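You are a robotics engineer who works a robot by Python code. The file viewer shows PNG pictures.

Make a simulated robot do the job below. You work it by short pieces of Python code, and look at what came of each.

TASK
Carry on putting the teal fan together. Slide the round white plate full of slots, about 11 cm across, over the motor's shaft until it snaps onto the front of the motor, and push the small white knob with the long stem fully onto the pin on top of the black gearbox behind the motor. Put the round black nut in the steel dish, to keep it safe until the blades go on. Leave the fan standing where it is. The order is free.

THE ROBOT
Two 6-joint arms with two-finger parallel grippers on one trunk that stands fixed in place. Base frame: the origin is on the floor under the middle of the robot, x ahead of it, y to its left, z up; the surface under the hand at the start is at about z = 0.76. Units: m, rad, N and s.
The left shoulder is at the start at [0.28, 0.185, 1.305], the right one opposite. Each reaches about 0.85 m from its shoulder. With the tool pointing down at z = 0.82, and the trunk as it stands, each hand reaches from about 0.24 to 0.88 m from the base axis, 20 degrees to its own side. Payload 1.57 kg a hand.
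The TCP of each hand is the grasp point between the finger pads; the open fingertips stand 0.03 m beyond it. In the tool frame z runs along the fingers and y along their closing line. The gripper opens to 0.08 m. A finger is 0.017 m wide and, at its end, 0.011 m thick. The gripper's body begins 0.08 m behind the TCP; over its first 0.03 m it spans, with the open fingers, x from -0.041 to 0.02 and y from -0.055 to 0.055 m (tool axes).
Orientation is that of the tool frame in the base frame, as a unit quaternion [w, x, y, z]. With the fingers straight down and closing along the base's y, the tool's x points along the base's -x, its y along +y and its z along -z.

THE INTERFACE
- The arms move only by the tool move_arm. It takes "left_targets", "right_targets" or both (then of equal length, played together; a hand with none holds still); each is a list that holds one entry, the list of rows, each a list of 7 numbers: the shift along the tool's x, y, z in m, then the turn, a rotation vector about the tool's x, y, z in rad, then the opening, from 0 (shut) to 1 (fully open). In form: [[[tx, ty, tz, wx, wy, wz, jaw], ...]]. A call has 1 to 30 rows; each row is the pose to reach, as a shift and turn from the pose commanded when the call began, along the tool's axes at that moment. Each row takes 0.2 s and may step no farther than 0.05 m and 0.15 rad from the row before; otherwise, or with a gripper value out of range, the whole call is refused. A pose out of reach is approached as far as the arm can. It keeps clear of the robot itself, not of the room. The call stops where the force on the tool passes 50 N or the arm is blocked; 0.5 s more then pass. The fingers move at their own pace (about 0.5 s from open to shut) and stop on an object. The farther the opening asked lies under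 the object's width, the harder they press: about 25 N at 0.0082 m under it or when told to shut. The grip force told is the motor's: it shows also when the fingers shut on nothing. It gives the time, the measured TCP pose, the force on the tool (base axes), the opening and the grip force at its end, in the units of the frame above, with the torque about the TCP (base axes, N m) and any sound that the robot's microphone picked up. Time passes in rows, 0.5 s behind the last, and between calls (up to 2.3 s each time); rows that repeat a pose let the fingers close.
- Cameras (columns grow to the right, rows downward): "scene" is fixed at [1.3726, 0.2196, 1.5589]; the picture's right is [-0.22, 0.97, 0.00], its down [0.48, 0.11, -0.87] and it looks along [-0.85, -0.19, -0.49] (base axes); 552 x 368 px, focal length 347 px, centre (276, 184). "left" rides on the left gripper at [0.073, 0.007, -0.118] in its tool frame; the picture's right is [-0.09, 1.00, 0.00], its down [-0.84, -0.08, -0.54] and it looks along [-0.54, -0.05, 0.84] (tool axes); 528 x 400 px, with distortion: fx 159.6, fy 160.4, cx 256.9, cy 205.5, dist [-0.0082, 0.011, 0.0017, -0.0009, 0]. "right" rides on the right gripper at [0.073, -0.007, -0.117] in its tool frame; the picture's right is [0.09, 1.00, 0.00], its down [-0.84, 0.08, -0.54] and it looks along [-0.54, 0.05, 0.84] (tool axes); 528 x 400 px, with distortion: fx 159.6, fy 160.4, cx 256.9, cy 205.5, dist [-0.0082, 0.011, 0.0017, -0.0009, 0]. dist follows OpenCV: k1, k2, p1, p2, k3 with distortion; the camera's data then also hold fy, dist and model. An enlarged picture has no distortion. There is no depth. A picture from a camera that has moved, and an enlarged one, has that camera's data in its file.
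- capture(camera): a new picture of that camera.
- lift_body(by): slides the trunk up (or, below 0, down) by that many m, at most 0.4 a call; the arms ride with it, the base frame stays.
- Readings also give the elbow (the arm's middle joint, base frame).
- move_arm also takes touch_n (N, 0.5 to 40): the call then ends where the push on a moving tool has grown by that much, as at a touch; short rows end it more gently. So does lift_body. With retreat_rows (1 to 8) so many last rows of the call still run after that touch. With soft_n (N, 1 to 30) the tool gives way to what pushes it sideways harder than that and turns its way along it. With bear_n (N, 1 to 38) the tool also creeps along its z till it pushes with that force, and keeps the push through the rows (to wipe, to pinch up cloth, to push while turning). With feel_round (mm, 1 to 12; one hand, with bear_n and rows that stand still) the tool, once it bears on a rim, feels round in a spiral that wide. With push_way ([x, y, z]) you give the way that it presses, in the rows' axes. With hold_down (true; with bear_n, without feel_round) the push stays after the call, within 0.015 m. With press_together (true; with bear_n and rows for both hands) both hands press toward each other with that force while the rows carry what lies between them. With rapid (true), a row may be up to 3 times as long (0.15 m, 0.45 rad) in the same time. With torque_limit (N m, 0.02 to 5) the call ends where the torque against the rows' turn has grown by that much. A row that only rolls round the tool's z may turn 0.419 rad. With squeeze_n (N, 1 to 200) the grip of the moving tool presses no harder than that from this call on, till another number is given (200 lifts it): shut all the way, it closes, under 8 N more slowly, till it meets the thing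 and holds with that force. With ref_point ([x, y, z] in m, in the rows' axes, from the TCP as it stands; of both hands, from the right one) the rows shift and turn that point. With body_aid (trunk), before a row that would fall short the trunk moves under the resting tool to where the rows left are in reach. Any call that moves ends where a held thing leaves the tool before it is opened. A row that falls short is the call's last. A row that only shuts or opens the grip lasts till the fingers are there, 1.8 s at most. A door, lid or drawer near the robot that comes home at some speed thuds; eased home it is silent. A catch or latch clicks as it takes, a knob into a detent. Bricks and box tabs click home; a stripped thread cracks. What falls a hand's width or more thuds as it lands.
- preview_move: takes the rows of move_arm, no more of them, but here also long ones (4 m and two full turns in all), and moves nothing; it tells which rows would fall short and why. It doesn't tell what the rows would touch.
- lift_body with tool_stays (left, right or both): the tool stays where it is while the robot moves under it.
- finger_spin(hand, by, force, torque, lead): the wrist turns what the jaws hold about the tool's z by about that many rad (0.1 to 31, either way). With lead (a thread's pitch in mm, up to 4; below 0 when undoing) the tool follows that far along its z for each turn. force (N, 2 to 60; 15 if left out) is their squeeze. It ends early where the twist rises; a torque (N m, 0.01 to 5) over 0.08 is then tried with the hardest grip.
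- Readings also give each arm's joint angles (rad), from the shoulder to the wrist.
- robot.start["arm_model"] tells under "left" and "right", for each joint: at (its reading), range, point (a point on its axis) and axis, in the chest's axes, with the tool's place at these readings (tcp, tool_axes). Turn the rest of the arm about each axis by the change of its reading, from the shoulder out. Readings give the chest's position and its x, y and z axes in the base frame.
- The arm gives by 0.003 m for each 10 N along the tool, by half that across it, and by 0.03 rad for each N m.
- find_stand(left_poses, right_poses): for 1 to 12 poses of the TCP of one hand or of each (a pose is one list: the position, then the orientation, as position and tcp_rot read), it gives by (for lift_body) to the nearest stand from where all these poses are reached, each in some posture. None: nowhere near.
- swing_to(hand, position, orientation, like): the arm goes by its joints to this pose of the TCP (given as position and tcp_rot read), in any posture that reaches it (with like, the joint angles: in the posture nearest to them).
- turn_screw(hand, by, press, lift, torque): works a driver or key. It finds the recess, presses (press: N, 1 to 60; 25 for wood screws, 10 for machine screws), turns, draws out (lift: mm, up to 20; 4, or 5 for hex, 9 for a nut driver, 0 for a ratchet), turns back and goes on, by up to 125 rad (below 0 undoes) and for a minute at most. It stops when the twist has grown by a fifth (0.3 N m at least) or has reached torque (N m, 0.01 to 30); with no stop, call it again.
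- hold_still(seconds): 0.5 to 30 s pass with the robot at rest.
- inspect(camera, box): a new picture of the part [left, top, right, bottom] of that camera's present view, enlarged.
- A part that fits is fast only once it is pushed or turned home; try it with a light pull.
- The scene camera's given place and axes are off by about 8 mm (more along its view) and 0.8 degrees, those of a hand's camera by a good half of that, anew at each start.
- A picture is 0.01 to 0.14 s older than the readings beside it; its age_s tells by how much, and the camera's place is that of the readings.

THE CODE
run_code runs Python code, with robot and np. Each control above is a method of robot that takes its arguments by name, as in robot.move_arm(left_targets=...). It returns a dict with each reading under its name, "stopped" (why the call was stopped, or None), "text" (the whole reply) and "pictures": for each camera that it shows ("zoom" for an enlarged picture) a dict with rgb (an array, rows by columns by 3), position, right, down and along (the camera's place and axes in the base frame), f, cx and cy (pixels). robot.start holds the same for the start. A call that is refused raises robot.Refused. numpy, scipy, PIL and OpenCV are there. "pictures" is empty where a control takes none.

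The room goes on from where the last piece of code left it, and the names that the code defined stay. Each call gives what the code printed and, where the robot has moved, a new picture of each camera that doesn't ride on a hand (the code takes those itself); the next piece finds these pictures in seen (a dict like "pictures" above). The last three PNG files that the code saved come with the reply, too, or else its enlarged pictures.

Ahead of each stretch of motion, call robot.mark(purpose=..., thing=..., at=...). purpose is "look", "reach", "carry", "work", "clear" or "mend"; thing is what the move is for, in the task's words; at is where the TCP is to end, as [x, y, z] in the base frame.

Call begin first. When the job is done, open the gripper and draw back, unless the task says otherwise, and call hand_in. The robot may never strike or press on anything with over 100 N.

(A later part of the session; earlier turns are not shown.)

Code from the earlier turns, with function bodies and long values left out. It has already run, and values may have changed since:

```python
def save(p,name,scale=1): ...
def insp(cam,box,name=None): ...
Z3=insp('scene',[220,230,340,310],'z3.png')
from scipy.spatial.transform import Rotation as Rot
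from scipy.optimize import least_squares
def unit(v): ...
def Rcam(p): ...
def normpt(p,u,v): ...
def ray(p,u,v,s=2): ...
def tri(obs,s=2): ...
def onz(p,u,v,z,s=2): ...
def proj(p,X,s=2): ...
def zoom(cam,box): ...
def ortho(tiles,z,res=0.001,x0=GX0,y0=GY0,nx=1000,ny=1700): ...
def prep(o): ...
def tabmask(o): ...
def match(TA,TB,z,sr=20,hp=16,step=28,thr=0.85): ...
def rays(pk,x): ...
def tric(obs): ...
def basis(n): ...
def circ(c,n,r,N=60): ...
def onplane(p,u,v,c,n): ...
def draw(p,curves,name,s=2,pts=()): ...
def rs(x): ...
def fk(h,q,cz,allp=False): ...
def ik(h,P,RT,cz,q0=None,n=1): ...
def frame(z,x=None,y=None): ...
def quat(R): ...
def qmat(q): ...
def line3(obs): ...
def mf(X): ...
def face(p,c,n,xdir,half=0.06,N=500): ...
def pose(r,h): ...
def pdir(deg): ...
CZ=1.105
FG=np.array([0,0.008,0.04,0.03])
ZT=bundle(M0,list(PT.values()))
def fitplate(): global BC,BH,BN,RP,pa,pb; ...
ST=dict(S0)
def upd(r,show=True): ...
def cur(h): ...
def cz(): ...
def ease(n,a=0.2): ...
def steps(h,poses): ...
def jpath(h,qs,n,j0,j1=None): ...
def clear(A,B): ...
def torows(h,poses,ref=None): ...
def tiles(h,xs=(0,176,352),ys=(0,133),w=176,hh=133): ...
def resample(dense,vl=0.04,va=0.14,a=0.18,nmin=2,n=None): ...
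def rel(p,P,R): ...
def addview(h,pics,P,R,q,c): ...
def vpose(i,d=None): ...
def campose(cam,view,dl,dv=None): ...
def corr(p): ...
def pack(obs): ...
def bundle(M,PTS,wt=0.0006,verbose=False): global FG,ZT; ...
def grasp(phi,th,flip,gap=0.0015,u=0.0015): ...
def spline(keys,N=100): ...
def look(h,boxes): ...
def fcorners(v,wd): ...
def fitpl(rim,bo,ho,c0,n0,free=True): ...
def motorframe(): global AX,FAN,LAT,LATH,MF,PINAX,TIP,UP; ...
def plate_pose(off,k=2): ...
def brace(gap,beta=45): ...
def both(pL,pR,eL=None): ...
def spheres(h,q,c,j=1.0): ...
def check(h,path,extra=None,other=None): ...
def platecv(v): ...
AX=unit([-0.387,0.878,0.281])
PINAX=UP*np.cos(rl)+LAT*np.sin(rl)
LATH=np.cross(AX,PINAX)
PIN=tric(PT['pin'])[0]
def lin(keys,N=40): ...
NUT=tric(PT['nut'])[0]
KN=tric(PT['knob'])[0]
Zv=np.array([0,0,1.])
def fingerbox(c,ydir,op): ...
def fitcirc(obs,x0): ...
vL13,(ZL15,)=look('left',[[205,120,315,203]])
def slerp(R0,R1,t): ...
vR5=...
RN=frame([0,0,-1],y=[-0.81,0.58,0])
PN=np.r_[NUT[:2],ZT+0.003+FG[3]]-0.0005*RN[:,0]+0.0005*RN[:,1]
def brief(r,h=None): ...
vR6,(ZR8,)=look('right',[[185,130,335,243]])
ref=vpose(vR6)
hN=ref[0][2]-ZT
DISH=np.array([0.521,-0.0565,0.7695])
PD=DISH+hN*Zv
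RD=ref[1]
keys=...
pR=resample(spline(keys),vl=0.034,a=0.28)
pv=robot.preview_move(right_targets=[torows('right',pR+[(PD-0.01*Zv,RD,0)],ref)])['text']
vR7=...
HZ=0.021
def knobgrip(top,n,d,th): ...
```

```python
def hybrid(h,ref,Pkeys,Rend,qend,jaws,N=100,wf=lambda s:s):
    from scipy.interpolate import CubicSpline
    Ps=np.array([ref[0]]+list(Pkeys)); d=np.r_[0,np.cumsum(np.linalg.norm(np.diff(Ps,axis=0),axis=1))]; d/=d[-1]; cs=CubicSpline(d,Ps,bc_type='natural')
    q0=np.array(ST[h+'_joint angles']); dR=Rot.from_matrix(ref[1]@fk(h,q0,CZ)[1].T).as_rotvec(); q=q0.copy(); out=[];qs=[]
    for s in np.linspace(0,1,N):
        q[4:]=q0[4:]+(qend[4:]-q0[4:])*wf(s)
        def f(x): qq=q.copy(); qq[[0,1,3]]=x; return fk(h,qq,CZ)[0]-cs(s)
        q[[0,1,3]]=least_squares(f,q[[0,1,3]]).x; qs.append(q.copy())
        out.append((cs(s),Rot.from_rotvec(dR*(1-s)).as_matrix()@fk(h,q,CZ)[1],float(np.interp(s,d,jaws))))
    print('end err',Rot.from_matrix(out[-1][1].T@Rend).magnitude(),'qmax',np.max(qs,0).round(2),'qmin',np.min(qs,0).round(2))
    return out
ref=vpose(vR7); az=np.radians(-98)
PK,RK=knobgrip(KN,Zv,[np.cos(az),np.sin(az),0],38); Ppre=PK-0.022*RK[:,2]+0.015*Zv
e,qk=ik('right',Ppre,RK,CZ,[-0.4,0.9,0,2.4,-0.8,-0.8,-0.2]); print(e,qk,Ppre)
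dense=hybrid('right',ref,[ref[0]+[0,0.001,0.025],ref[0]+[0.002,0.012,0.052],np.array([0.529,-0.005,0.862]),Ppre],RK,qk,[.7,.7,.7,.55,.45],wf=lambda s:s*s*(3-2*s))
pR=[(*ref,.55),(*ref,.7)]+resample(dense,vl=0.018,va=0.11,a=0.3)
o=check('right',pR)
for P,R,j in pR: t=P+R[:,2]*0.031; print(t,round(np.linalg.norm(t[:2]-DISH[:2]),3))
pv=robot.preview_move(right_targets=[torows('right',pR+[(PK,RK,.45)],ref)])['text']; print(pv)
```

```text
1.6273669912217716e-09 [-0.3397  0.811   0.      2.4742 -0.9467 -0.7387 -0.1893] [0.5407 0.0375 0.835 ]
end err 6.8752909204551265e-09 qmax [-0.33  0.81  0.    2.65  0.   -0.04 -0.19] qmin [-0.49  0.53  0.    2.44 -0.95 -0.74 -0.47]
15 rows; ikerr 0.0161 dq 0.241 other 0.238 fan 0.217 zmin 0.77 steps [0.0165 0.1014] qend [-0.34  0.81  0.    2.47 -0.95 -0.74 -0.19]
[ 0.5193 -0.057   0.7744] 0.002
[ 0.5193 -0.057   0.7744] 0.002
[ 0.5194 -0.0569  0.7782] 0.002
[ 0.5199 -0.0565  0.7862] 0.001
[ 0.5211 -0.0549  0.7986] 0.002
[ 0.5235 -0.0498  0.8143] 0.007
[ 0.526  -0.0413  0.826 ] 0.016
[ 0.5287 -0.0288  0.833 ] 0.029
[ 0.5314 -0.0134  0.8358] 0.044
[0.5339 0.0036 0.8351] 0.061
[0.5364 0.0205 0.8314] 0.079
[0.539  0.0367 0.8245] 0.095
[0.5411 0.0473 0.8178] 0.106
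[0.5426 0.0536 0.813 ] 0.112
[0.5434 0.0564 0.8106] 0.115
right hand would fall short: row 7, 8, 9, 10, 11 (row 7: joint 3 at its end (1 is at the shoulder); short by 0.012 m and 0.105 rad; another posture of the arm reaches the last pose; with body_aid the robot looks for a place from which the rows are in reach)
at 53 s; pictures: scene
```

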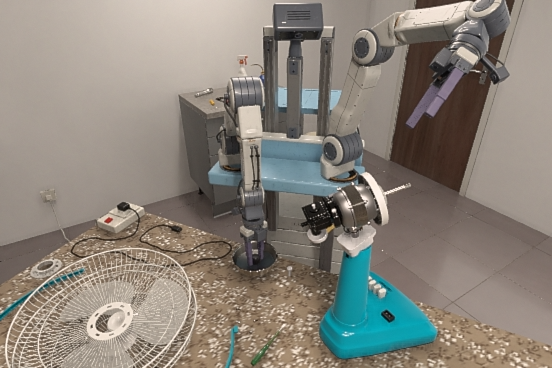

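```python
az=np.radians(-82)
PK,RK=knobgrip(KN,Zv,[np.cos(az),np.sin(az),0],38); Ppre=PK-0.022*RK[:,2]+0.012*Zv
e,qk=ik('right',Ppre,RK,CZ,[-0.3,0.85,0,2.3,-1.3,-0.7,-0.1]); print(e,qk,Ppre)
sm=lambda s:s*s*(3-2*s)
dense=hybrid('right',ref,[ref[0]+[0.001,0.001,0.024],ref[0]+[0.014,0.013,0.046],np.array([0.548,-0.005,0.852]),Ppre],RK,qk,[.7,.7,.7,.55,.45],wf=lambda s:np.array([sm(s),s*s,sm(s)]))
pR=[(*ref,.55),(*ref,.7)]+resample(dense,vl=0.018,va=0.12,a=0.3)
o=check('right',pR)
for P,R,j in pR:
    t=[P+R@[a,b*(j*.04+.011),0.031] for a in(-.008,.008) for b in(-1,1)]; print(np.min(t,0)[2].round(3),np.linalg.norm(np.array(t)[:,:2]-DISH[:2],axis=1).round(3))
pv=robot.preview_move(right_targets=[torows('right',pR+[(PK,RK,.45)],ref)])['text']; print(pv)
if 'every' in pv and o[:,0].max()<1e-4:
    robot.mark(purpose='clear',thing='round black nut',at=[float(v) for v in ref[0]])
    upd(robot.move_arm(right_targets=[torows('right',pR[:2],ref)]),False)
    robot.mark(purpose='reach',thing='small white knob with the long stem',at=[float(v) for v in PK])
    brief(robot.move_arm(right_targets=[torows('right',pR[2:],ref)]),1)
    vR8,pics=look('right',[[205,120,315,203]]+[[x,y,x+176,y+133] for x in(0,176,352) for y in(0,133)]); ZR10=pics[0]; TR4=pics[1:]
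    print(vpose(vR8)[0],Ppre)
    kcv=[circ(KN,Zv,.008),circ(KN-.007*Zv,Zv,.008),circ(np.r_[KN[:2],ZT],Zv,.0045)]
    draw(ZR10,kcv,'z1.png',pts=fcorners(vR8,ST['right_width']))
    Z18=zoom('scene',[225,228,315,288]); draw(Z18,kcv,'z2.png',pts=fcorners(vR8,ST['right_width']))
```

```text
2.8239493966596767e-08 [-0.2885  0.8293  0.      2.319  -1.4139 -0.6643 -0.0104] [0.5481 0.0375 0.832 ]
end err 1.23403761216328e-07 qmax [-0.29  0.83  0.    2.53  0.   -0.04 -0.01] qmin [-0.49  0.56  0.    2.32 -1.41 -0.66 -0.47]
16 rows; ikerr 0.0 dq 0.169 other 0.239 fan 0.21 zmin 0.77 steps [0.0147 0.113 ] qend [-0.29  0.83  0.    2.32 -1.42 -0.66 -0.01]
0.774 [0.033 0.035 0.033 0.035]
0.774 [0.038 0.041 0.039 0.041]
0.778 [0.038 0.041 0.039 0.041]
0.785 [0.038 0.041 0.039 0.041]
0.796 [0.04  0.04  0.039 0.04 ]
0.808 [0.046 0.039 0.042 0.036]
0.816 [0.054 0.041 0.049 0.032]
0.82 [0.063 0.044 0.056 0.032]
0.821 [0.073 0.051 0.064 0.037]
0.819 [0.084 0.061 0.074 0.046]
0.817 [0.096 0.072 0.085 0.057]
0.813 [0.108 0.084 0.097 0.069]
0.809 [0.119 0.096 0.108 0.082]
0.805 [0.127 0.106 0.116 0.093]
0.803 [0.132 0.112 0.121 0.1  ]
0.803 [0.134 0.115 0.123 0.103]
every row is in reach
clock: 57.3
right_position: [0.5506, 0.0383, 0.8313]
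right_tcp_rot: [-0.212, 0.714, -0.62, -0.247]
right_wrist_force: [0.1, -0.2, 0.2]
right_wrist_torque: [0.01, 0.05, -0.01]
right_width: 0.0364
right_grip_force: 0.1
right_joint angles: [-0.288, 0.834, 0.0, 2.307, -1.429, -0.665, 0.005]
[0.5506 0.038  0.8318] [0.5481 0.0375 0.832 ]
at 57 s; pictures: scene, z1.png, z2.png
```

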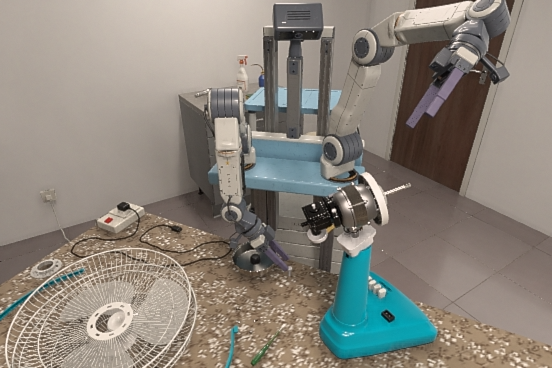

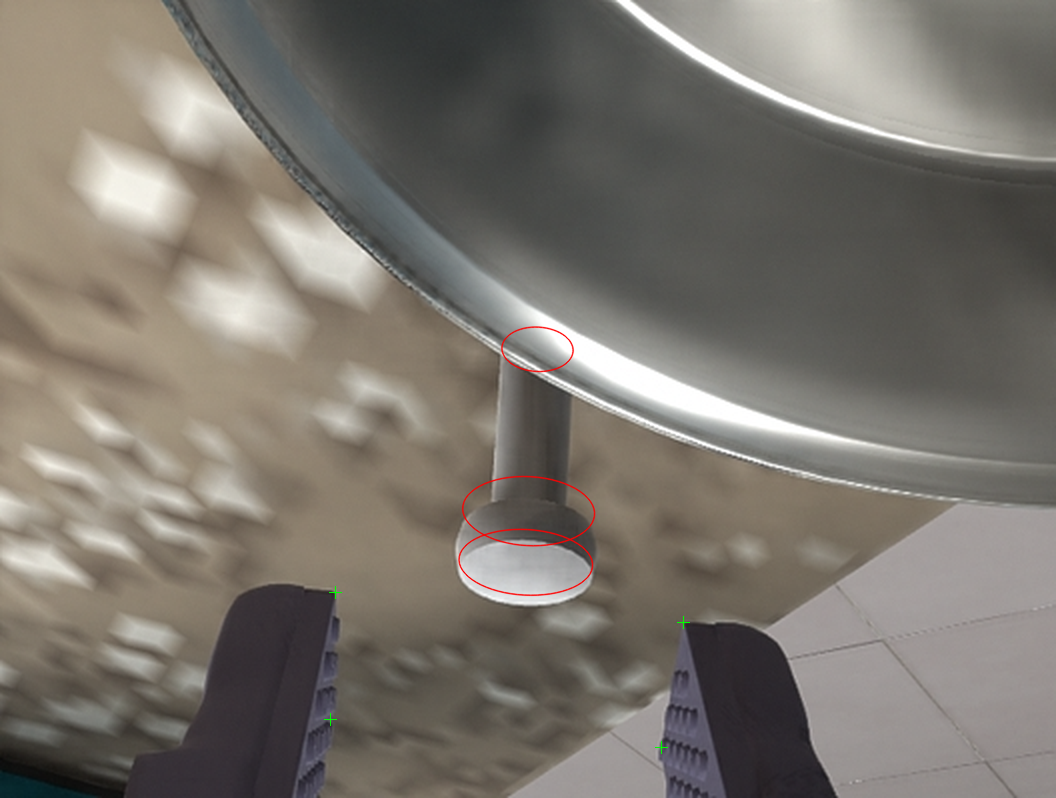

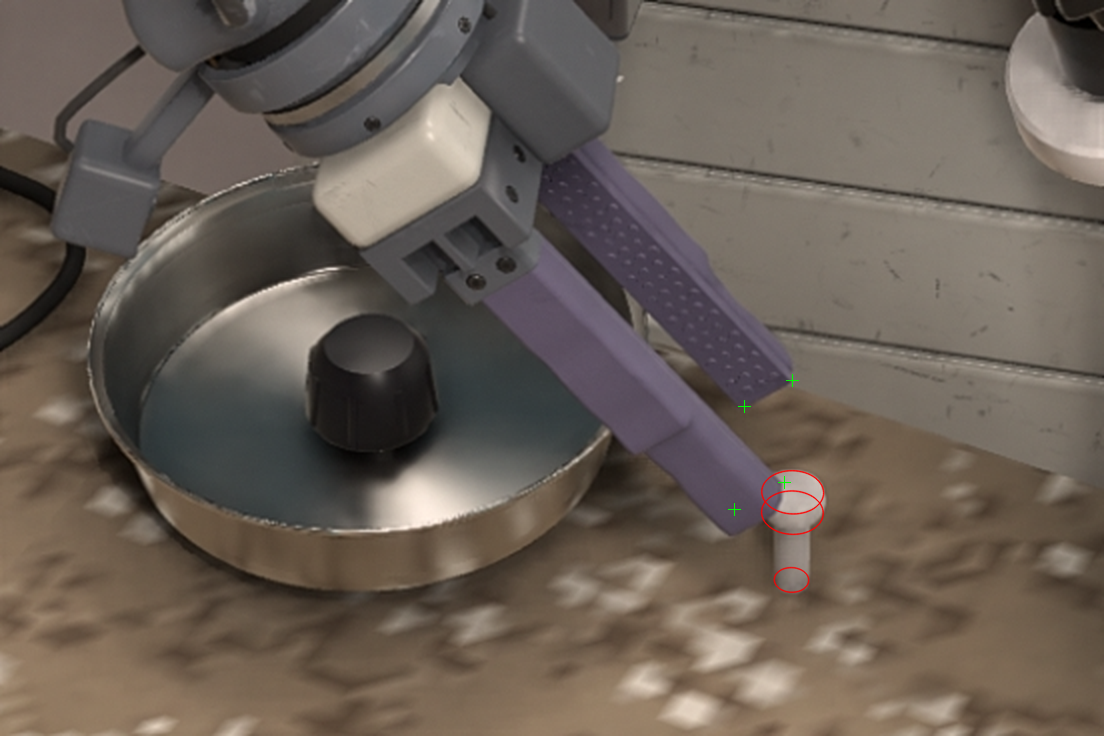

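```python
ref=vpose(vR8)
K2,e=tric([(ZR10,526,573),(ZR10,526,573),(ZR10,526,573),(Z3,640,351)]); print(K2,e,KN)
PK,RK=knobgrip(K2+0.001*Zv,Zv,[np.cos(az),np.sin(az),0],38)
pR=resample(spline([(*ref,.45),(PK,RK,.34)]),vl=0.010,a=0.35)
brief(robot.move_arm(right_targets=[torows('right',pR,ref)]),1)
vR9,(ZR11,)=look('right',[[220,150,300,210]])
P,R=vpose(vR9); print(P,PK)
kcv=[circ(K2,Zv,.008),circ(np.r_[K2[:2],ZT],Zv,.0045)]
draw(ZR11,kcv,'z1.png',pts=fcorners(vR9,ST['right_width'])+[P+R@[0,0,HZ]+0.0025*Zv])
Z19=zoom('scene',[225,228,315,288]); draw(Z19,kcv,'z2.png',pts=fcorners(vR9,ST['right_width']))
```

```text
[0.5445 0.064  0.7907] [0.0003 0.0003 0.0003 0.0008] [0.5444 0.0639 0.7898]
clock: 59.0
right_position: [0.5456, 0.0504, 0.8032]
right_tcp_rot: [-0.218, 0.712, -0.621, -0.245]
right_wrist_force: [-0.5, 0.7, 0.3]
right_wrist_torque: [-0.04, -0.03, 0.02]
right_width: 0.0279
right_grip_force: 0.0
right_joint angles: [-0.332, 0.927, 0.0, 2.283, -1.285, -0.682, -0.113]
[0.5448 0.0502 0.8038] [0.5463 0.0511 0.8046]
at 59 s; pictures: scene, z1.png, z2.png
```

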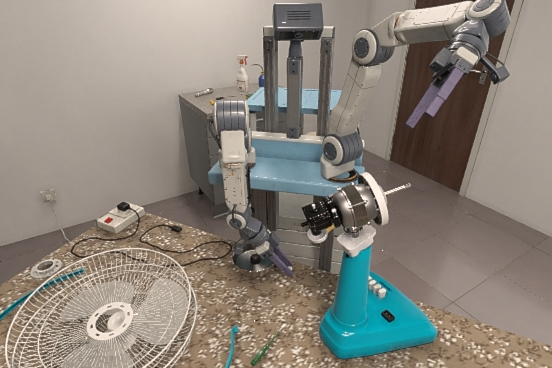

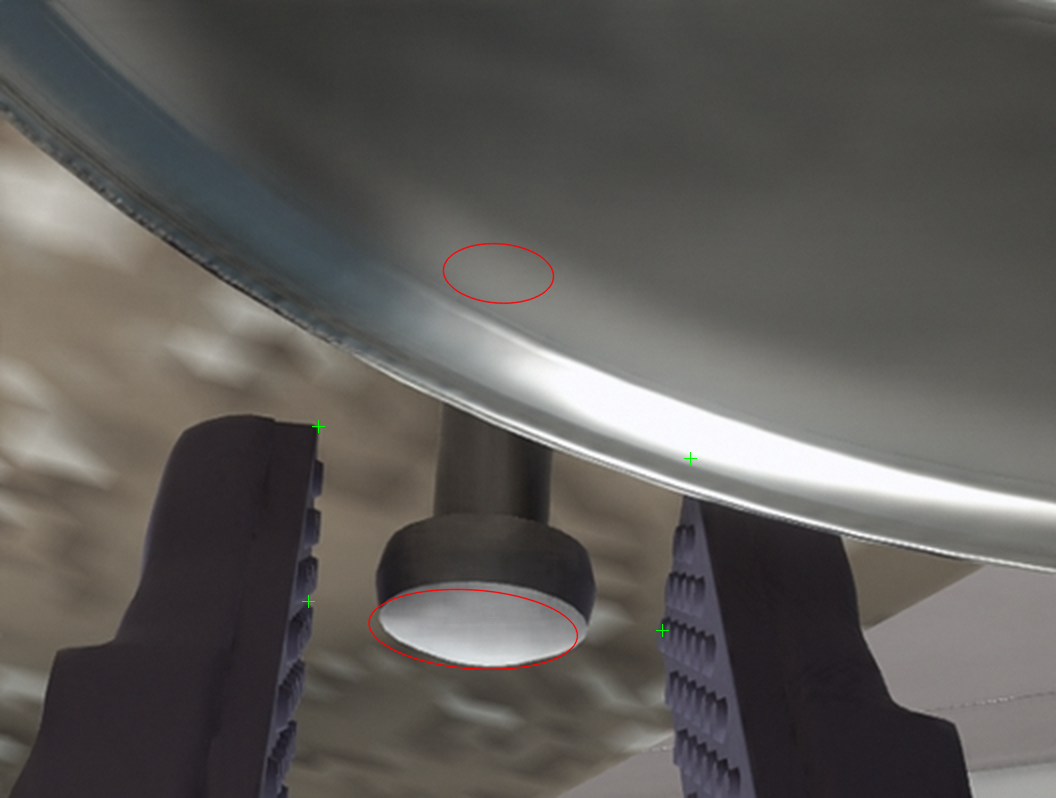

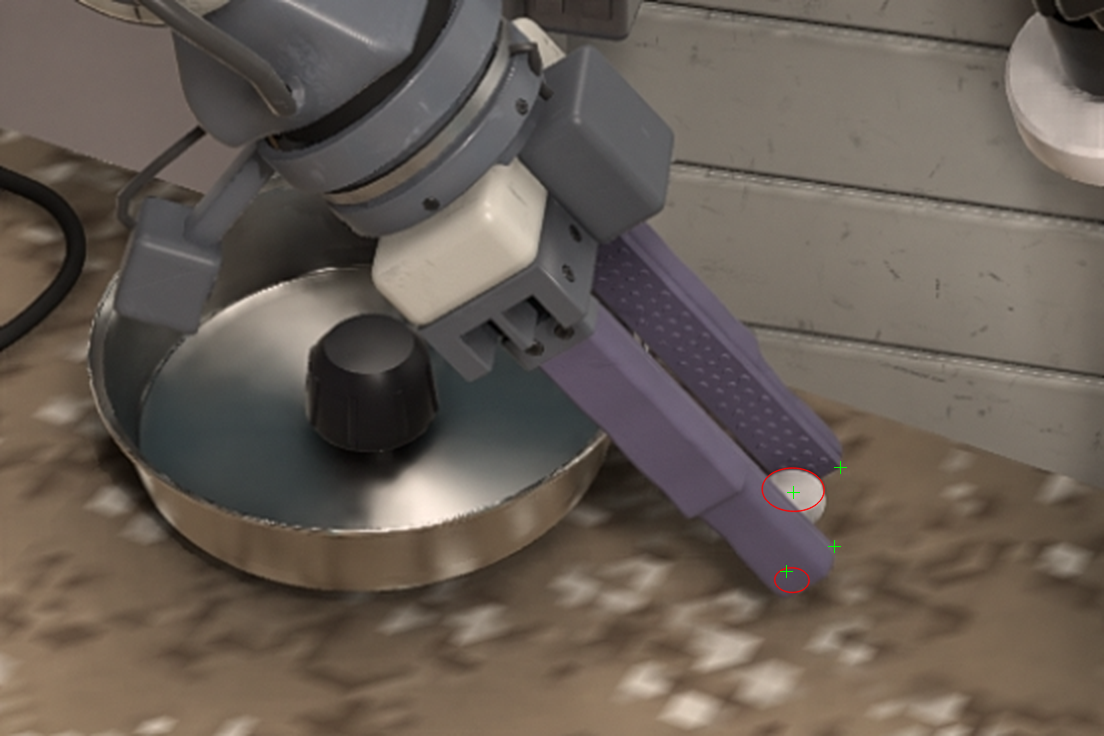

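```python
Kc=onplane(ZR11,484,624,K2,Zv); dy=float((Kc-P)@R[:,1]); print(R.T@(Kc-P))
P1=P+dy*R[:,1]
brief(robot.move_arm(right_targets=[torows('right',[(P1,R,.28),(P1,R,.23),(P1,R,.18),(P1,R,0)],(P,R))]),1)
vR10,(ZR12,)=look('right',[[220,150,300,210]])
draw(ZR12,[],'z1.png',pts=fcorners(vR10,ST['right_width']))
ref=vpose(vR10)
KL=0.0305
Pp,Rp=knobgrip(PIN+(KL+0.012)*PINAX+0.001*PINAX,PINAX,[-.85,-.52,0],38)
e,qp=ik('right',Pp,Rp,CZ,[-0.45,0.5,0,1.0,0.3,1.1,0]); print(e,qp)
qR=np.array(ST['right_joint angles'])
dense=hybrid('right',ref,[ref[0]+[0.003,0.001,0.03],np.array([0.60,0.055,0.95]),np.array([0.685,0.07,1.15]),np.array([0.745,0.103,1.265]),Pp],Rp,qp,[0]*6,wf=lambda s:np.array([sm(min(1,s*1.25)),sm(s)*0.5+0.5*s,sm(s)]))
pR=resample(dense,vl=0.034,va=0.11,a=0.25)
KS=np.array([np.r_[np.array([0,0,HZ])+t*np.array([np.sin(np.radians(38)),0,np.cos(np.radians(38))]),.006] for t in(0,.012,.024)])
o=check('right',pR,KS); print(o[:,3].round(3)); print(np.array([np.r_[p[0],p[1][:,2]] for p in pR]).round(3))
print(robot.preview_move(right_targets=[torows('right',pR,ref)])['text'])
```

```text
[-0.0015 -0.0008  0.0177]
clock: 60.5
right_position: [0.5466, 0.051, 0.8051]
right_tcp_rot: [-0.218, 0.712, -0.621, -0.245]
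right_wrist_force: [-0.4, 0.1, -0.2]
right_mean force: [-0.03, 0.22, 0.09]
right_wrist_torque: [0.03, -0.02, -0.02]
right_width: 0.0155
right_grip_force: 24.5
right_joint angles: [-0.332, 0.925, 0.0, 2.279, -1.292, -0.681, -0.106]
1.162838928862944e-10 [-0.4476  0.5502  0.      0.9192  0.3398  1.1177 -0.0741]
end err 3.0341131298037673e-08 qmax [-0.33  0.92  0.    2.43  0.34  1.12 -0.07] qmin [-0.61  0.12  0.    0.92 -1.29 -0.68 -0.11]
27 rows; ikerr 0.0 dq 0.184 other 0.202 fan 0.012 zmin 0.764 steps [0.0331 0.1069] qend [-0.45  0.55  0.    0.92  0.34  1.12 -0.07]
[0.209 0.208 0.206 0.202 0.195 0.186 0.178 0.171 0.165 0.161 0.158 0.153 0.142 0.131 0.121 0.108 0.097 0.079 0.064 0.057 0.055 0.049 0.038 0.026 0.017 0.013
 0.012]
[[ 0.546  0.052  0.811 -0.074  0.608 -0.79 ]
 [ 0.547  0.052  0.821 -0.06   0.599 -0.799]
 [ 0.549  0.052  0.837 -0.032  0.584 -0.811]
 [ 0.554  0.053  0.857  0.016  0.563 -0.826]
 [ 0.563  0.053  0.88   0.088  0.535 -0.84 ]
 [ 0.575  0.054  0.906  0.177  0.5   -0.848]
 [ 0.589  0.054  0.93   0.265  0.462 -0.846]
 [ 0.601  0.055  0.952  0.338  0.424 -0.84 ]
 [ 0.613  0.056  0.973  0.395  0.387 -0.833]
 [ 0.623  0.057  0.992  0.436  0.354 -0.827]
 [ 0.631  0.058  1.01   0.463  0.326 -0.824]
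 [ 0.639  0.059  1.027  0.479  0.304 -0.824]
 [ 0.647  0.06   1.044  0.484  0.29  -0.825]
 [ 0.654  0.061  1.061  0.483  0.285 -0.828]
 [ 0.661  0.063  1.079  0.475  0.287 -0.832]
 [ 0.668  0.065  1.098  0.463  0.3   -0.834]
 [ 0.676  0.067  1.12   0.447  0.322 -0.834]
 [ 0.684  0.07   1.147  0.43   0.356 -0.829]
 [ 0.693  0.073  1.179  0.415  0.399 -0.817]
 [ 0.704  0.078  1.21   0.404  0.438 -0.803]
 [ 0.717  0.085  1.239  0.396  0.465 -0.792]
 [ 0.735  0.096  1.26   0.384  0.479 -0.789]
 [ 0.755  0.11   1.266  0.367  0.487 -0.793]
 [ 0.772  0.121  1.262  0.353  0.49  -0.797]
 [ 0.784  0.129  1.257  0.345  0.492 -0.799]
 [ 0.792  0.135  1.254  0.342  0.495 -0.799]
 [ 0.797  0.138  1.252  0.34   0.496 -0.799]]
every row is in reach
at 61 s; pictures: scene, z1.png
```

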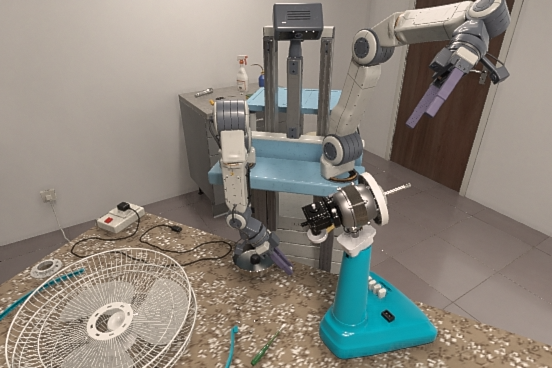

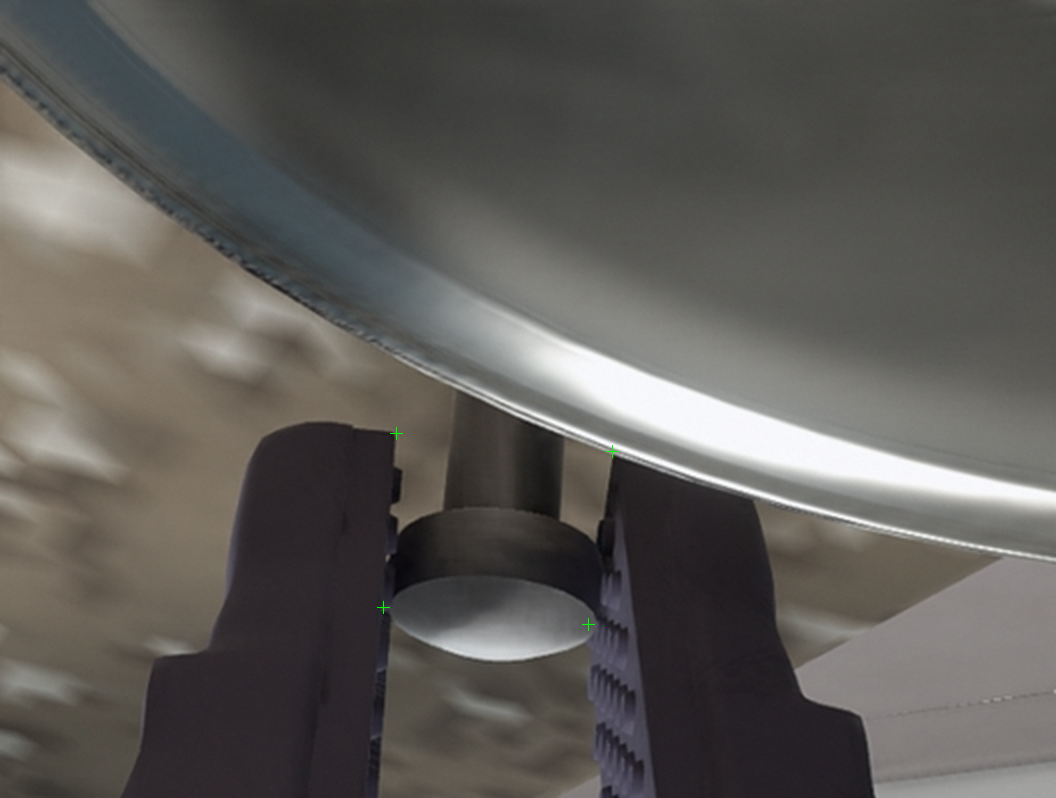

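```python
robot.mark(purpose='carry',thing='small white knob with the long stem',at=[float(v) for v in Pp])
brief(robot.move_arm(right_targets=[torows('right',pR,ref)]),1)
def three():
    v,(a,)=look('right',[[224,140,296,194]])
    b=zoom('scene',[282,176,342,216]); c=zoom('left',[246,160,290,193]); c['view']=vL13
    return v,a,b,c
vR11,A1,B1,C1=three(); print(vpose(vR11)[0],Pp)
for p,n in((A1,'z1'),(B1,'z2'),(C1,'z3')): draw(p,[np.array([PIN-0.012*PINAX,PIN+0.05*PINAX])],n+'.png',pts=[PIN])
```

```text
clock: 66.7
right_position: [0.7985, 0.1391, 1.25]
right_tcp_rot: [0.233, -0.218, 0.923, 0.213]
right_wrist_force: [0.1, -0.7, 0.4]
right_wrist_torque: [0.0, 0.01, 0.04]
right_width: 0.0155
right_grip_force: 24.6
right_joint angles: [-0.45, 0.555, 0.0, 0.916, 0.337, 1.119, -0.073]
[0.7972 0.139  1.2504] [0.7967 0.138  1.2518]
at 67 s; pictures: scene, z1.png, z2.png, z3.png
```

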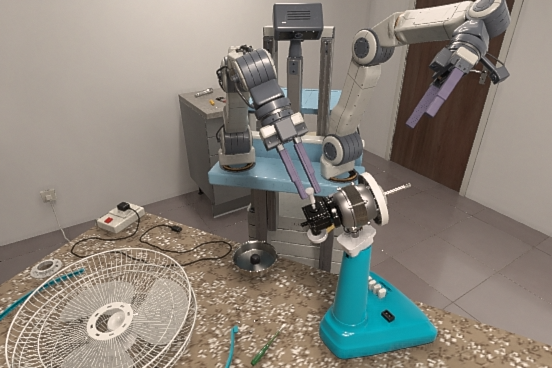

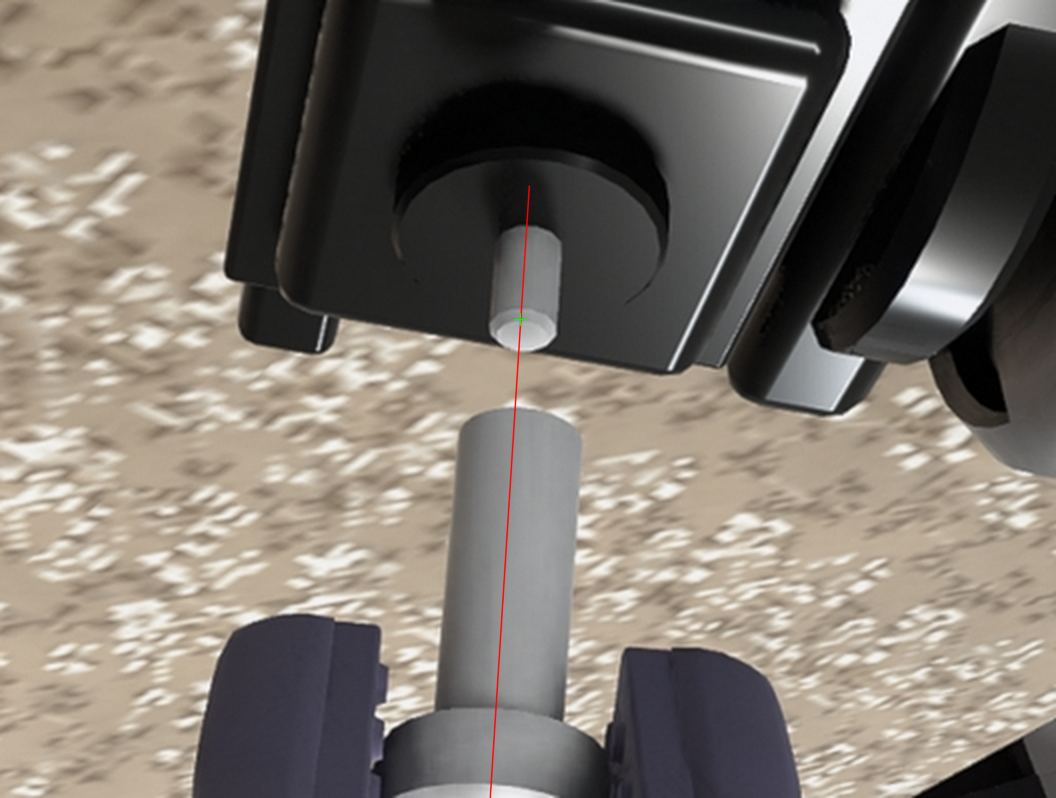

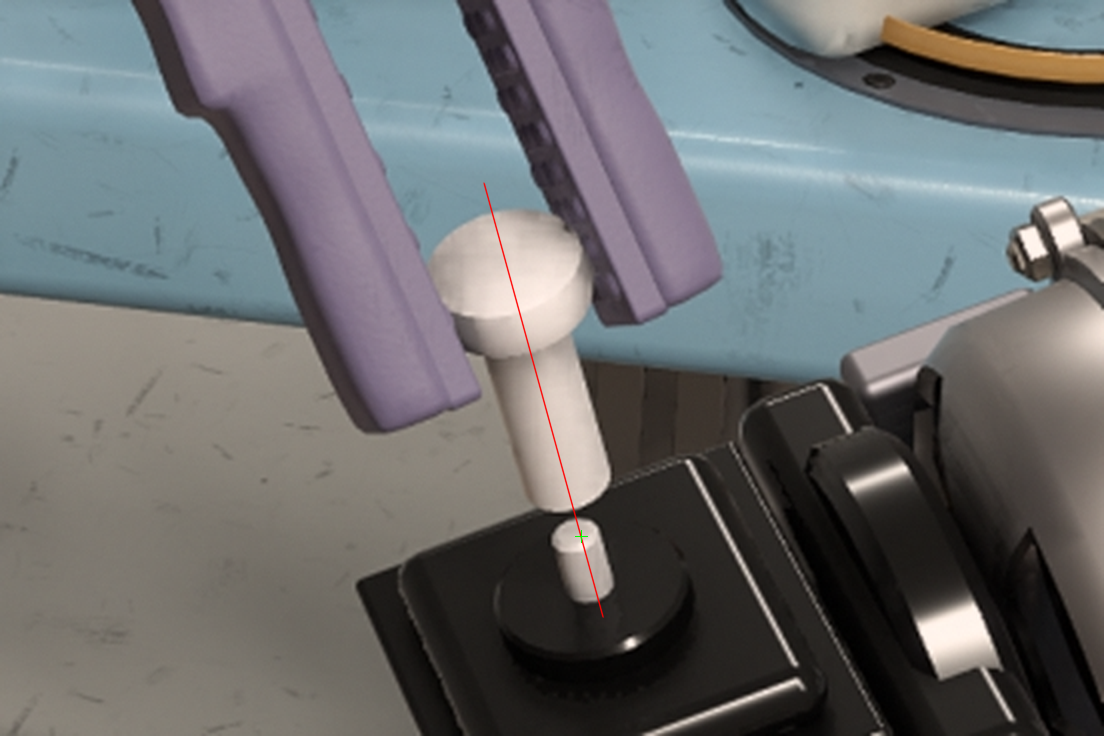

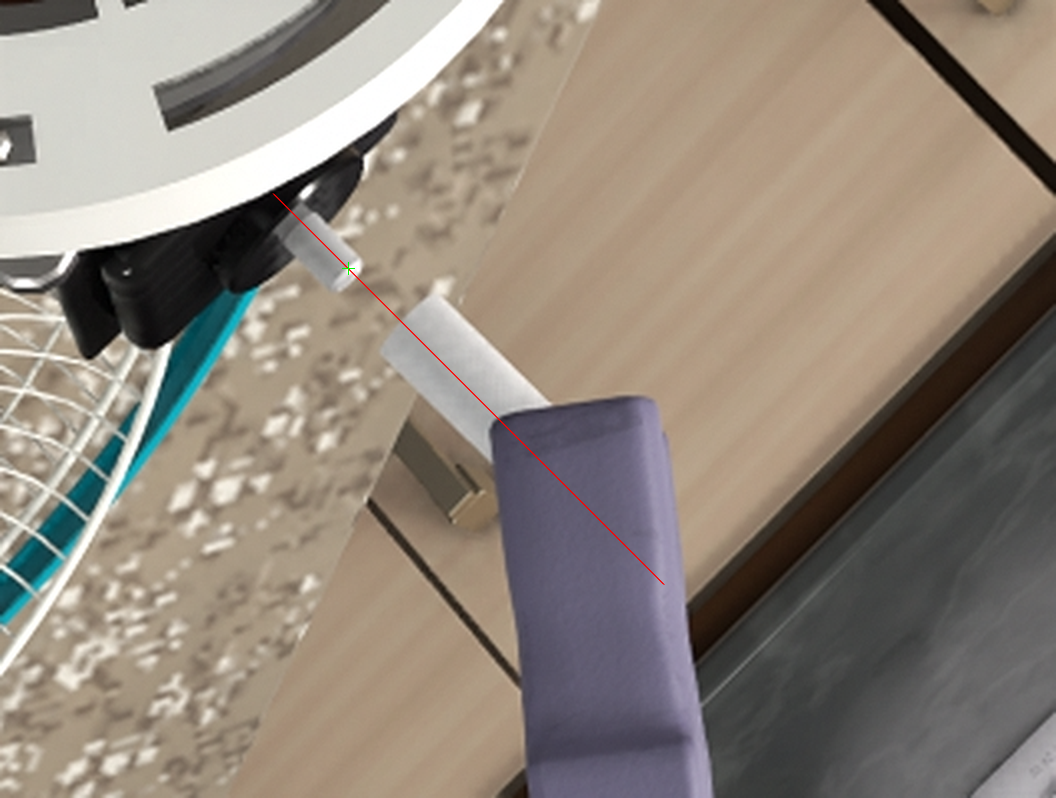

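```python
def relfit(obs):
    A=[];b=[]
    for p,u0,u1 in obs:
        q=corr(p); X=onplane(p,*u0,PIN,unit(PIN-q['position']))
        A.append((q,X,np.array(u1,float),np.linalg.norm(X-q['position'])/q['f']/2))
    s=least_squares(lambda x:np.concatenate([(proj(q,X+x)-u)*k for q,X,u,k in A]),0.01*PINAX,x_scale=0.001)
    print('res mm',(s.fun*1000).round(2)); return s.x
HF=np.array([AX,LATH,PINAX])
dl=relfit([(A1,(523,331),(520,436)),(B1,(575,535),(567,481)),(C1,(349,276),(409,323))]); print(HF@dl*1000)
P,R=vpose(vR11); lat=dl-PINAX*(dl@PINAX); hgt=dl@PINAX
robot.mark(purpose='work',thing='small white knob with the long stem',at=[float(v) for v in P-dl-0.008*PINAX])
pR=[(P-lat*min(1,2*s)-PINAX*(hgt-0.002)*s,R,0) for s in(.25,.6,.85,1)]
brief(robot.move_arm(right_targets=[torows('right',pR,(P,R))]),1)
def three():
    v,(a,)=look('right',[[230,155,290,200]])
    b=zoom('scene',[291,186,336,216]); c=zoom('left',[248,162,280,186]); c['view']=vL13
    return v,a,b,c
vR12,A2,B2,C2=three()
for p,n in((A2,'z1'),(B2,'z2'),(C2,'z3')): draw(p,[],n+'.png')
```

```text
res mm [ 0.04  0.1  -0.08 -0.   -0.09 -0.07]
[0.4948 0.9292 8.5039]
clock: 67.8
right_position: [0.7966, 0.1394, 1.2449]
right_tcp_rot: [0.231, -0.216, 0.924, 0.212]
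right_wrist_force: [0.7, 0.3, -1.0]
right_wrist_torque: [0.02, 0.01, 0.02]
right_width: 0.0155
right_grip_force: 24.7
right_joint angles: [-0.45, 0.548, 0.0, 0.948, 0.34, 1.094, -0.082]
at 68 s; pictures: scene, z1.png, z2.png, z3.png
```

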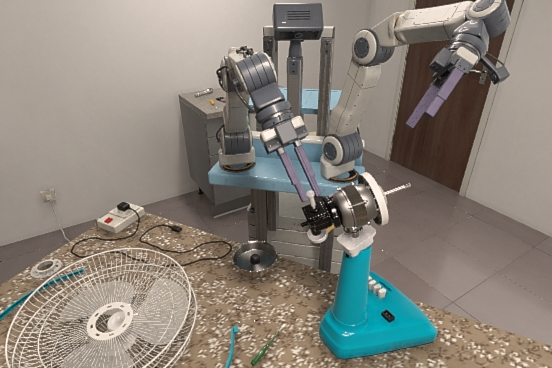

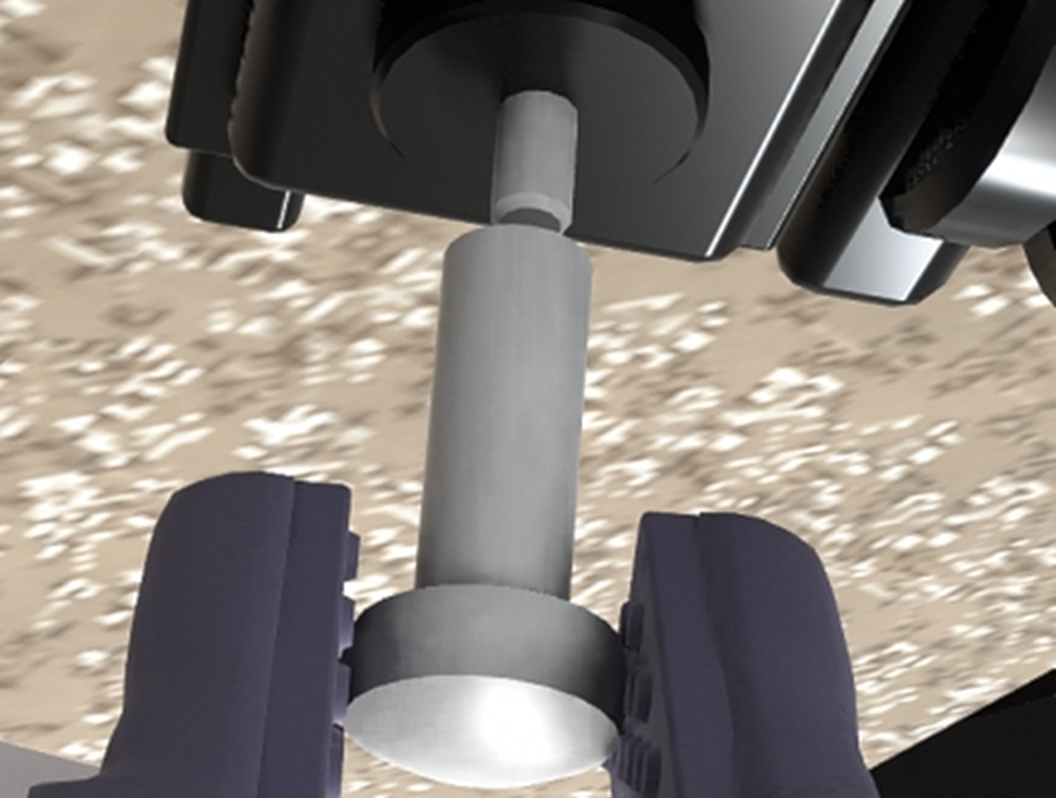

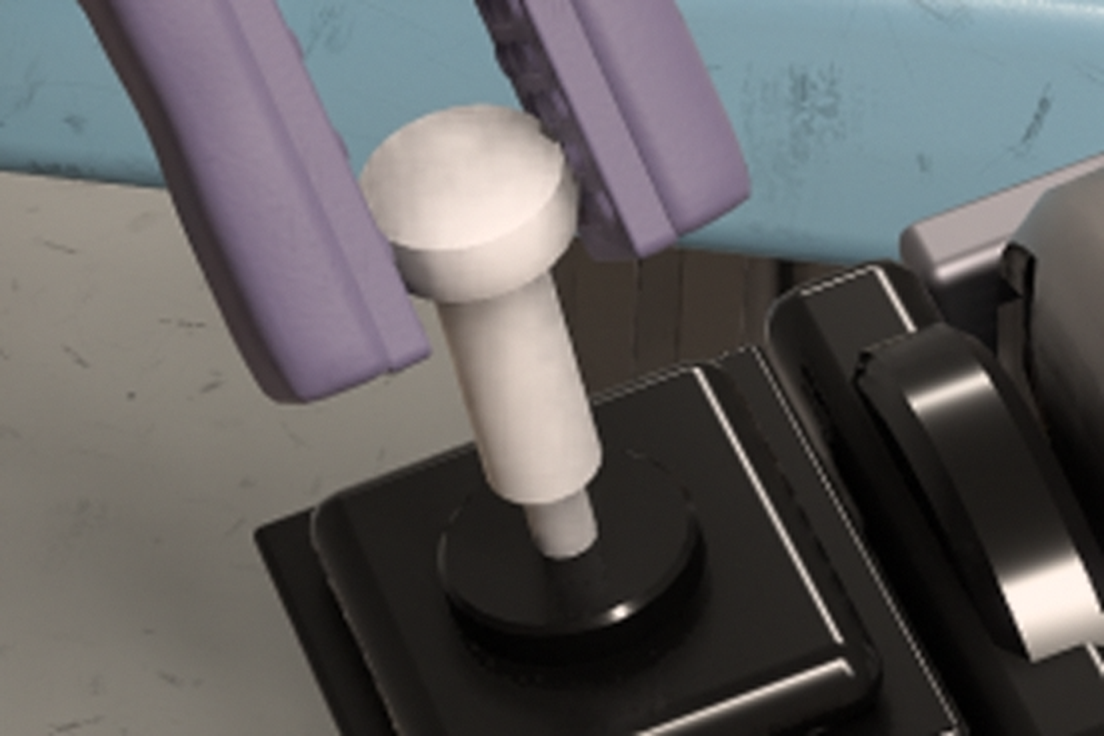

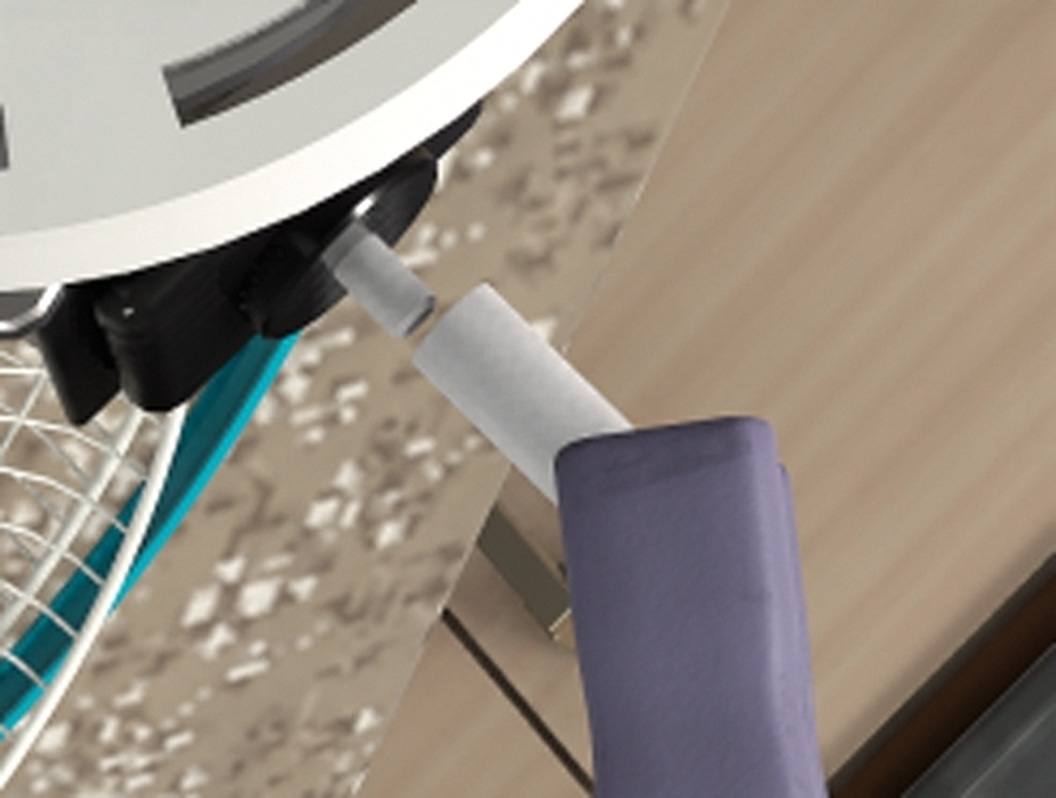

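```python
pB=proj(corr(B2),onplane(B1,575,535,PIN,PINAX))
dl=relfit([(A2,(532,221),(518,261)),(B2,tuple(pB),(544,463)),(C2,(420,316),(449,320))]); print(HF@dl*1000)
P,R=vpose(vR12); lat=dl-PINAX*(dl@PINAX); hgt=dl@PINAX
pR=[(P-lat*s-PINAX*(hgt-0.001)*s,R,0) for s in(.6,1)]
brief(robot.move_arm(right_targets=[torows('right',pR,(P,R))]),1)
vR13,A3,B3,C3=three()
for p,n in((A3,'z1'),(B3,'z2'),(C3,'z3')): draw(p,[],n+'.png')
```

```text
res mm [ 0.1   0.01 -0.07  0.08  0.02  0.03]
[-0.3227  1.5503  1.9664]
clock: 68.7
right_position: [0.7956, 0.1395, 1.2426]
right_tcp_rot: [0.231, -0.216, 0.924, 0.212]
right_wrist_force: [-0.2, -0.3, -0.7]
right_wrist_torque: [0.0, -0.02, -0.02]
right_width: 0.0155
right_grip_force: 24.9
right_joint angles: [-0.452, 0.541, 0.0, 0.965, 0.342, 1.087, -0.084]
at 69 s; pictures: scene, z1.png, z2.png, z3.png
```

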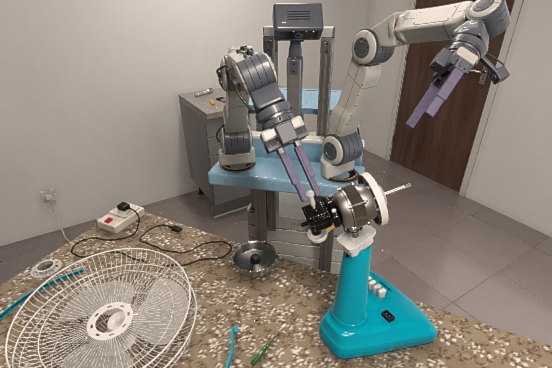

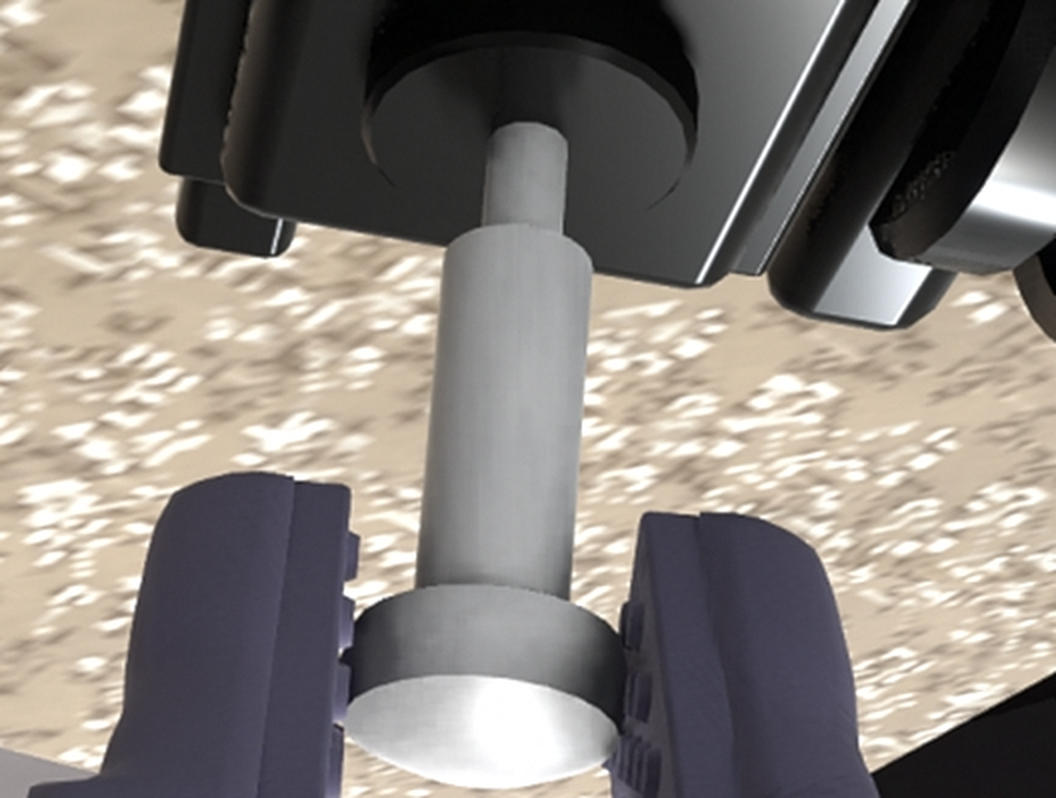

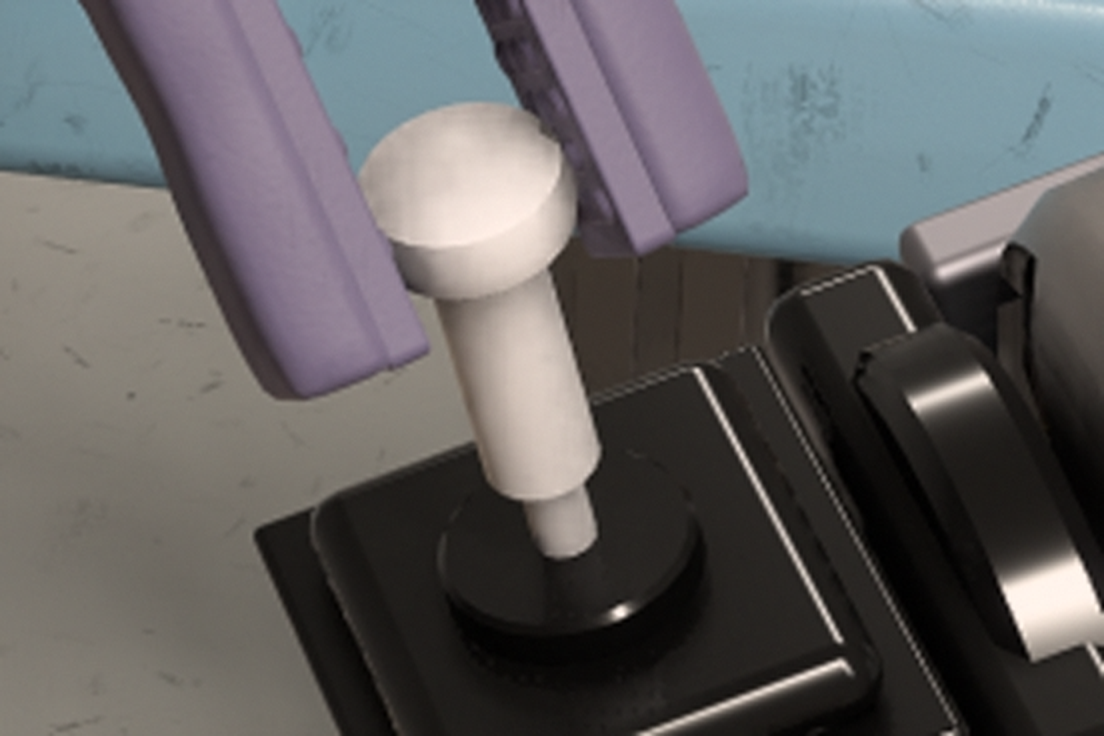

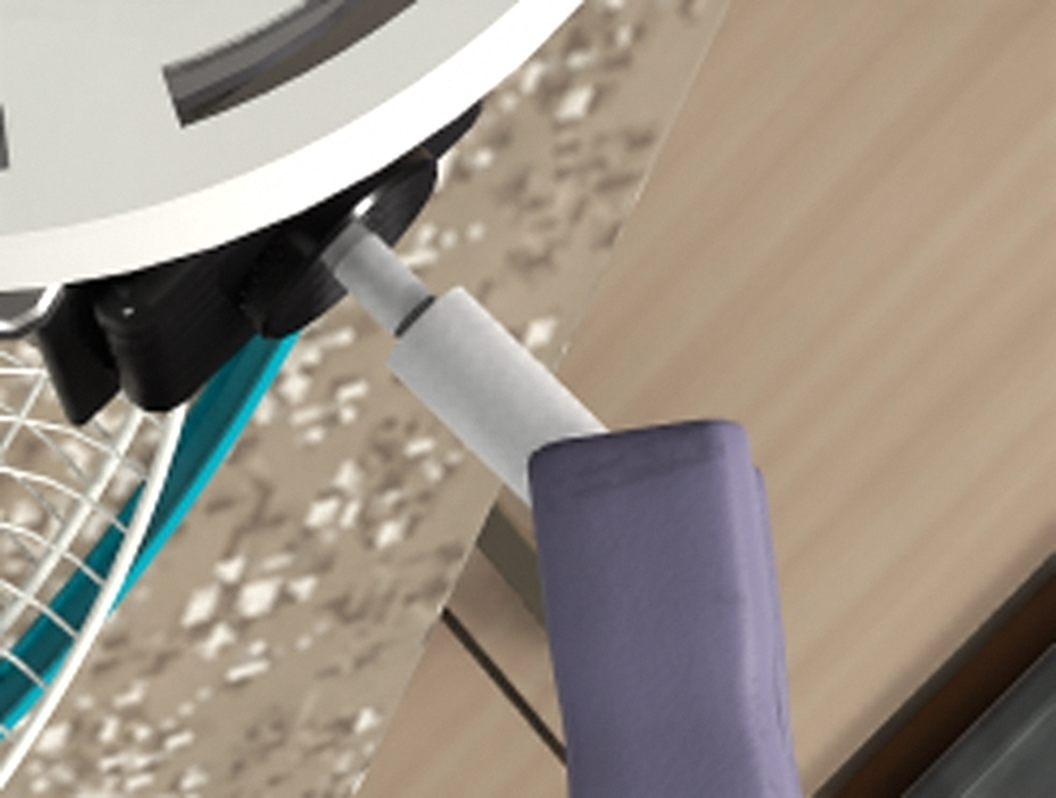

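```python
P,R=vpose(vR13); PK0=P.copy()
pR=[(P+0.00025*AX+0.0001*LATH-PINAX*d,R,0) for d in np.arange(.001,.0111,.001)]
brief(robot.move_arm(right_targets=[torows('right',pR,(P,R))],touch_n=7),1)
vR14,A4,B4,C4=three(); print(HF@(vpose(vR14)[0]-PK0)*1000,HF@np.array(ST['right_wrist_force']))
for p,n in((A4,'z1'),(B4,'z2'),(C4,'z3')): draw(p,[],n+'.png')
```

```text
clock: 71.2
right_position: [0.792, 0.1396, 1.2343]
right_tcp_rot: [0.237, -0.216, 0.923, 0.213]
right_wrist_force: [1.6, 0.1, 3.7]
right_wrist_torque: [0.0, -0.12, -0.1]
right_width: 0.0155
right_grip_force: 24.3
right_joint angles: [-0.459, 0.52, 0.0, 1.03, 0.346, 1.033, -0.094]
heard: snap
[-0.1901 -1.6232 -8.1376] [0.5084 1.0482 3.8604]
at 71 s; pictures: scene, z1.png, z2.png, z3.png
```

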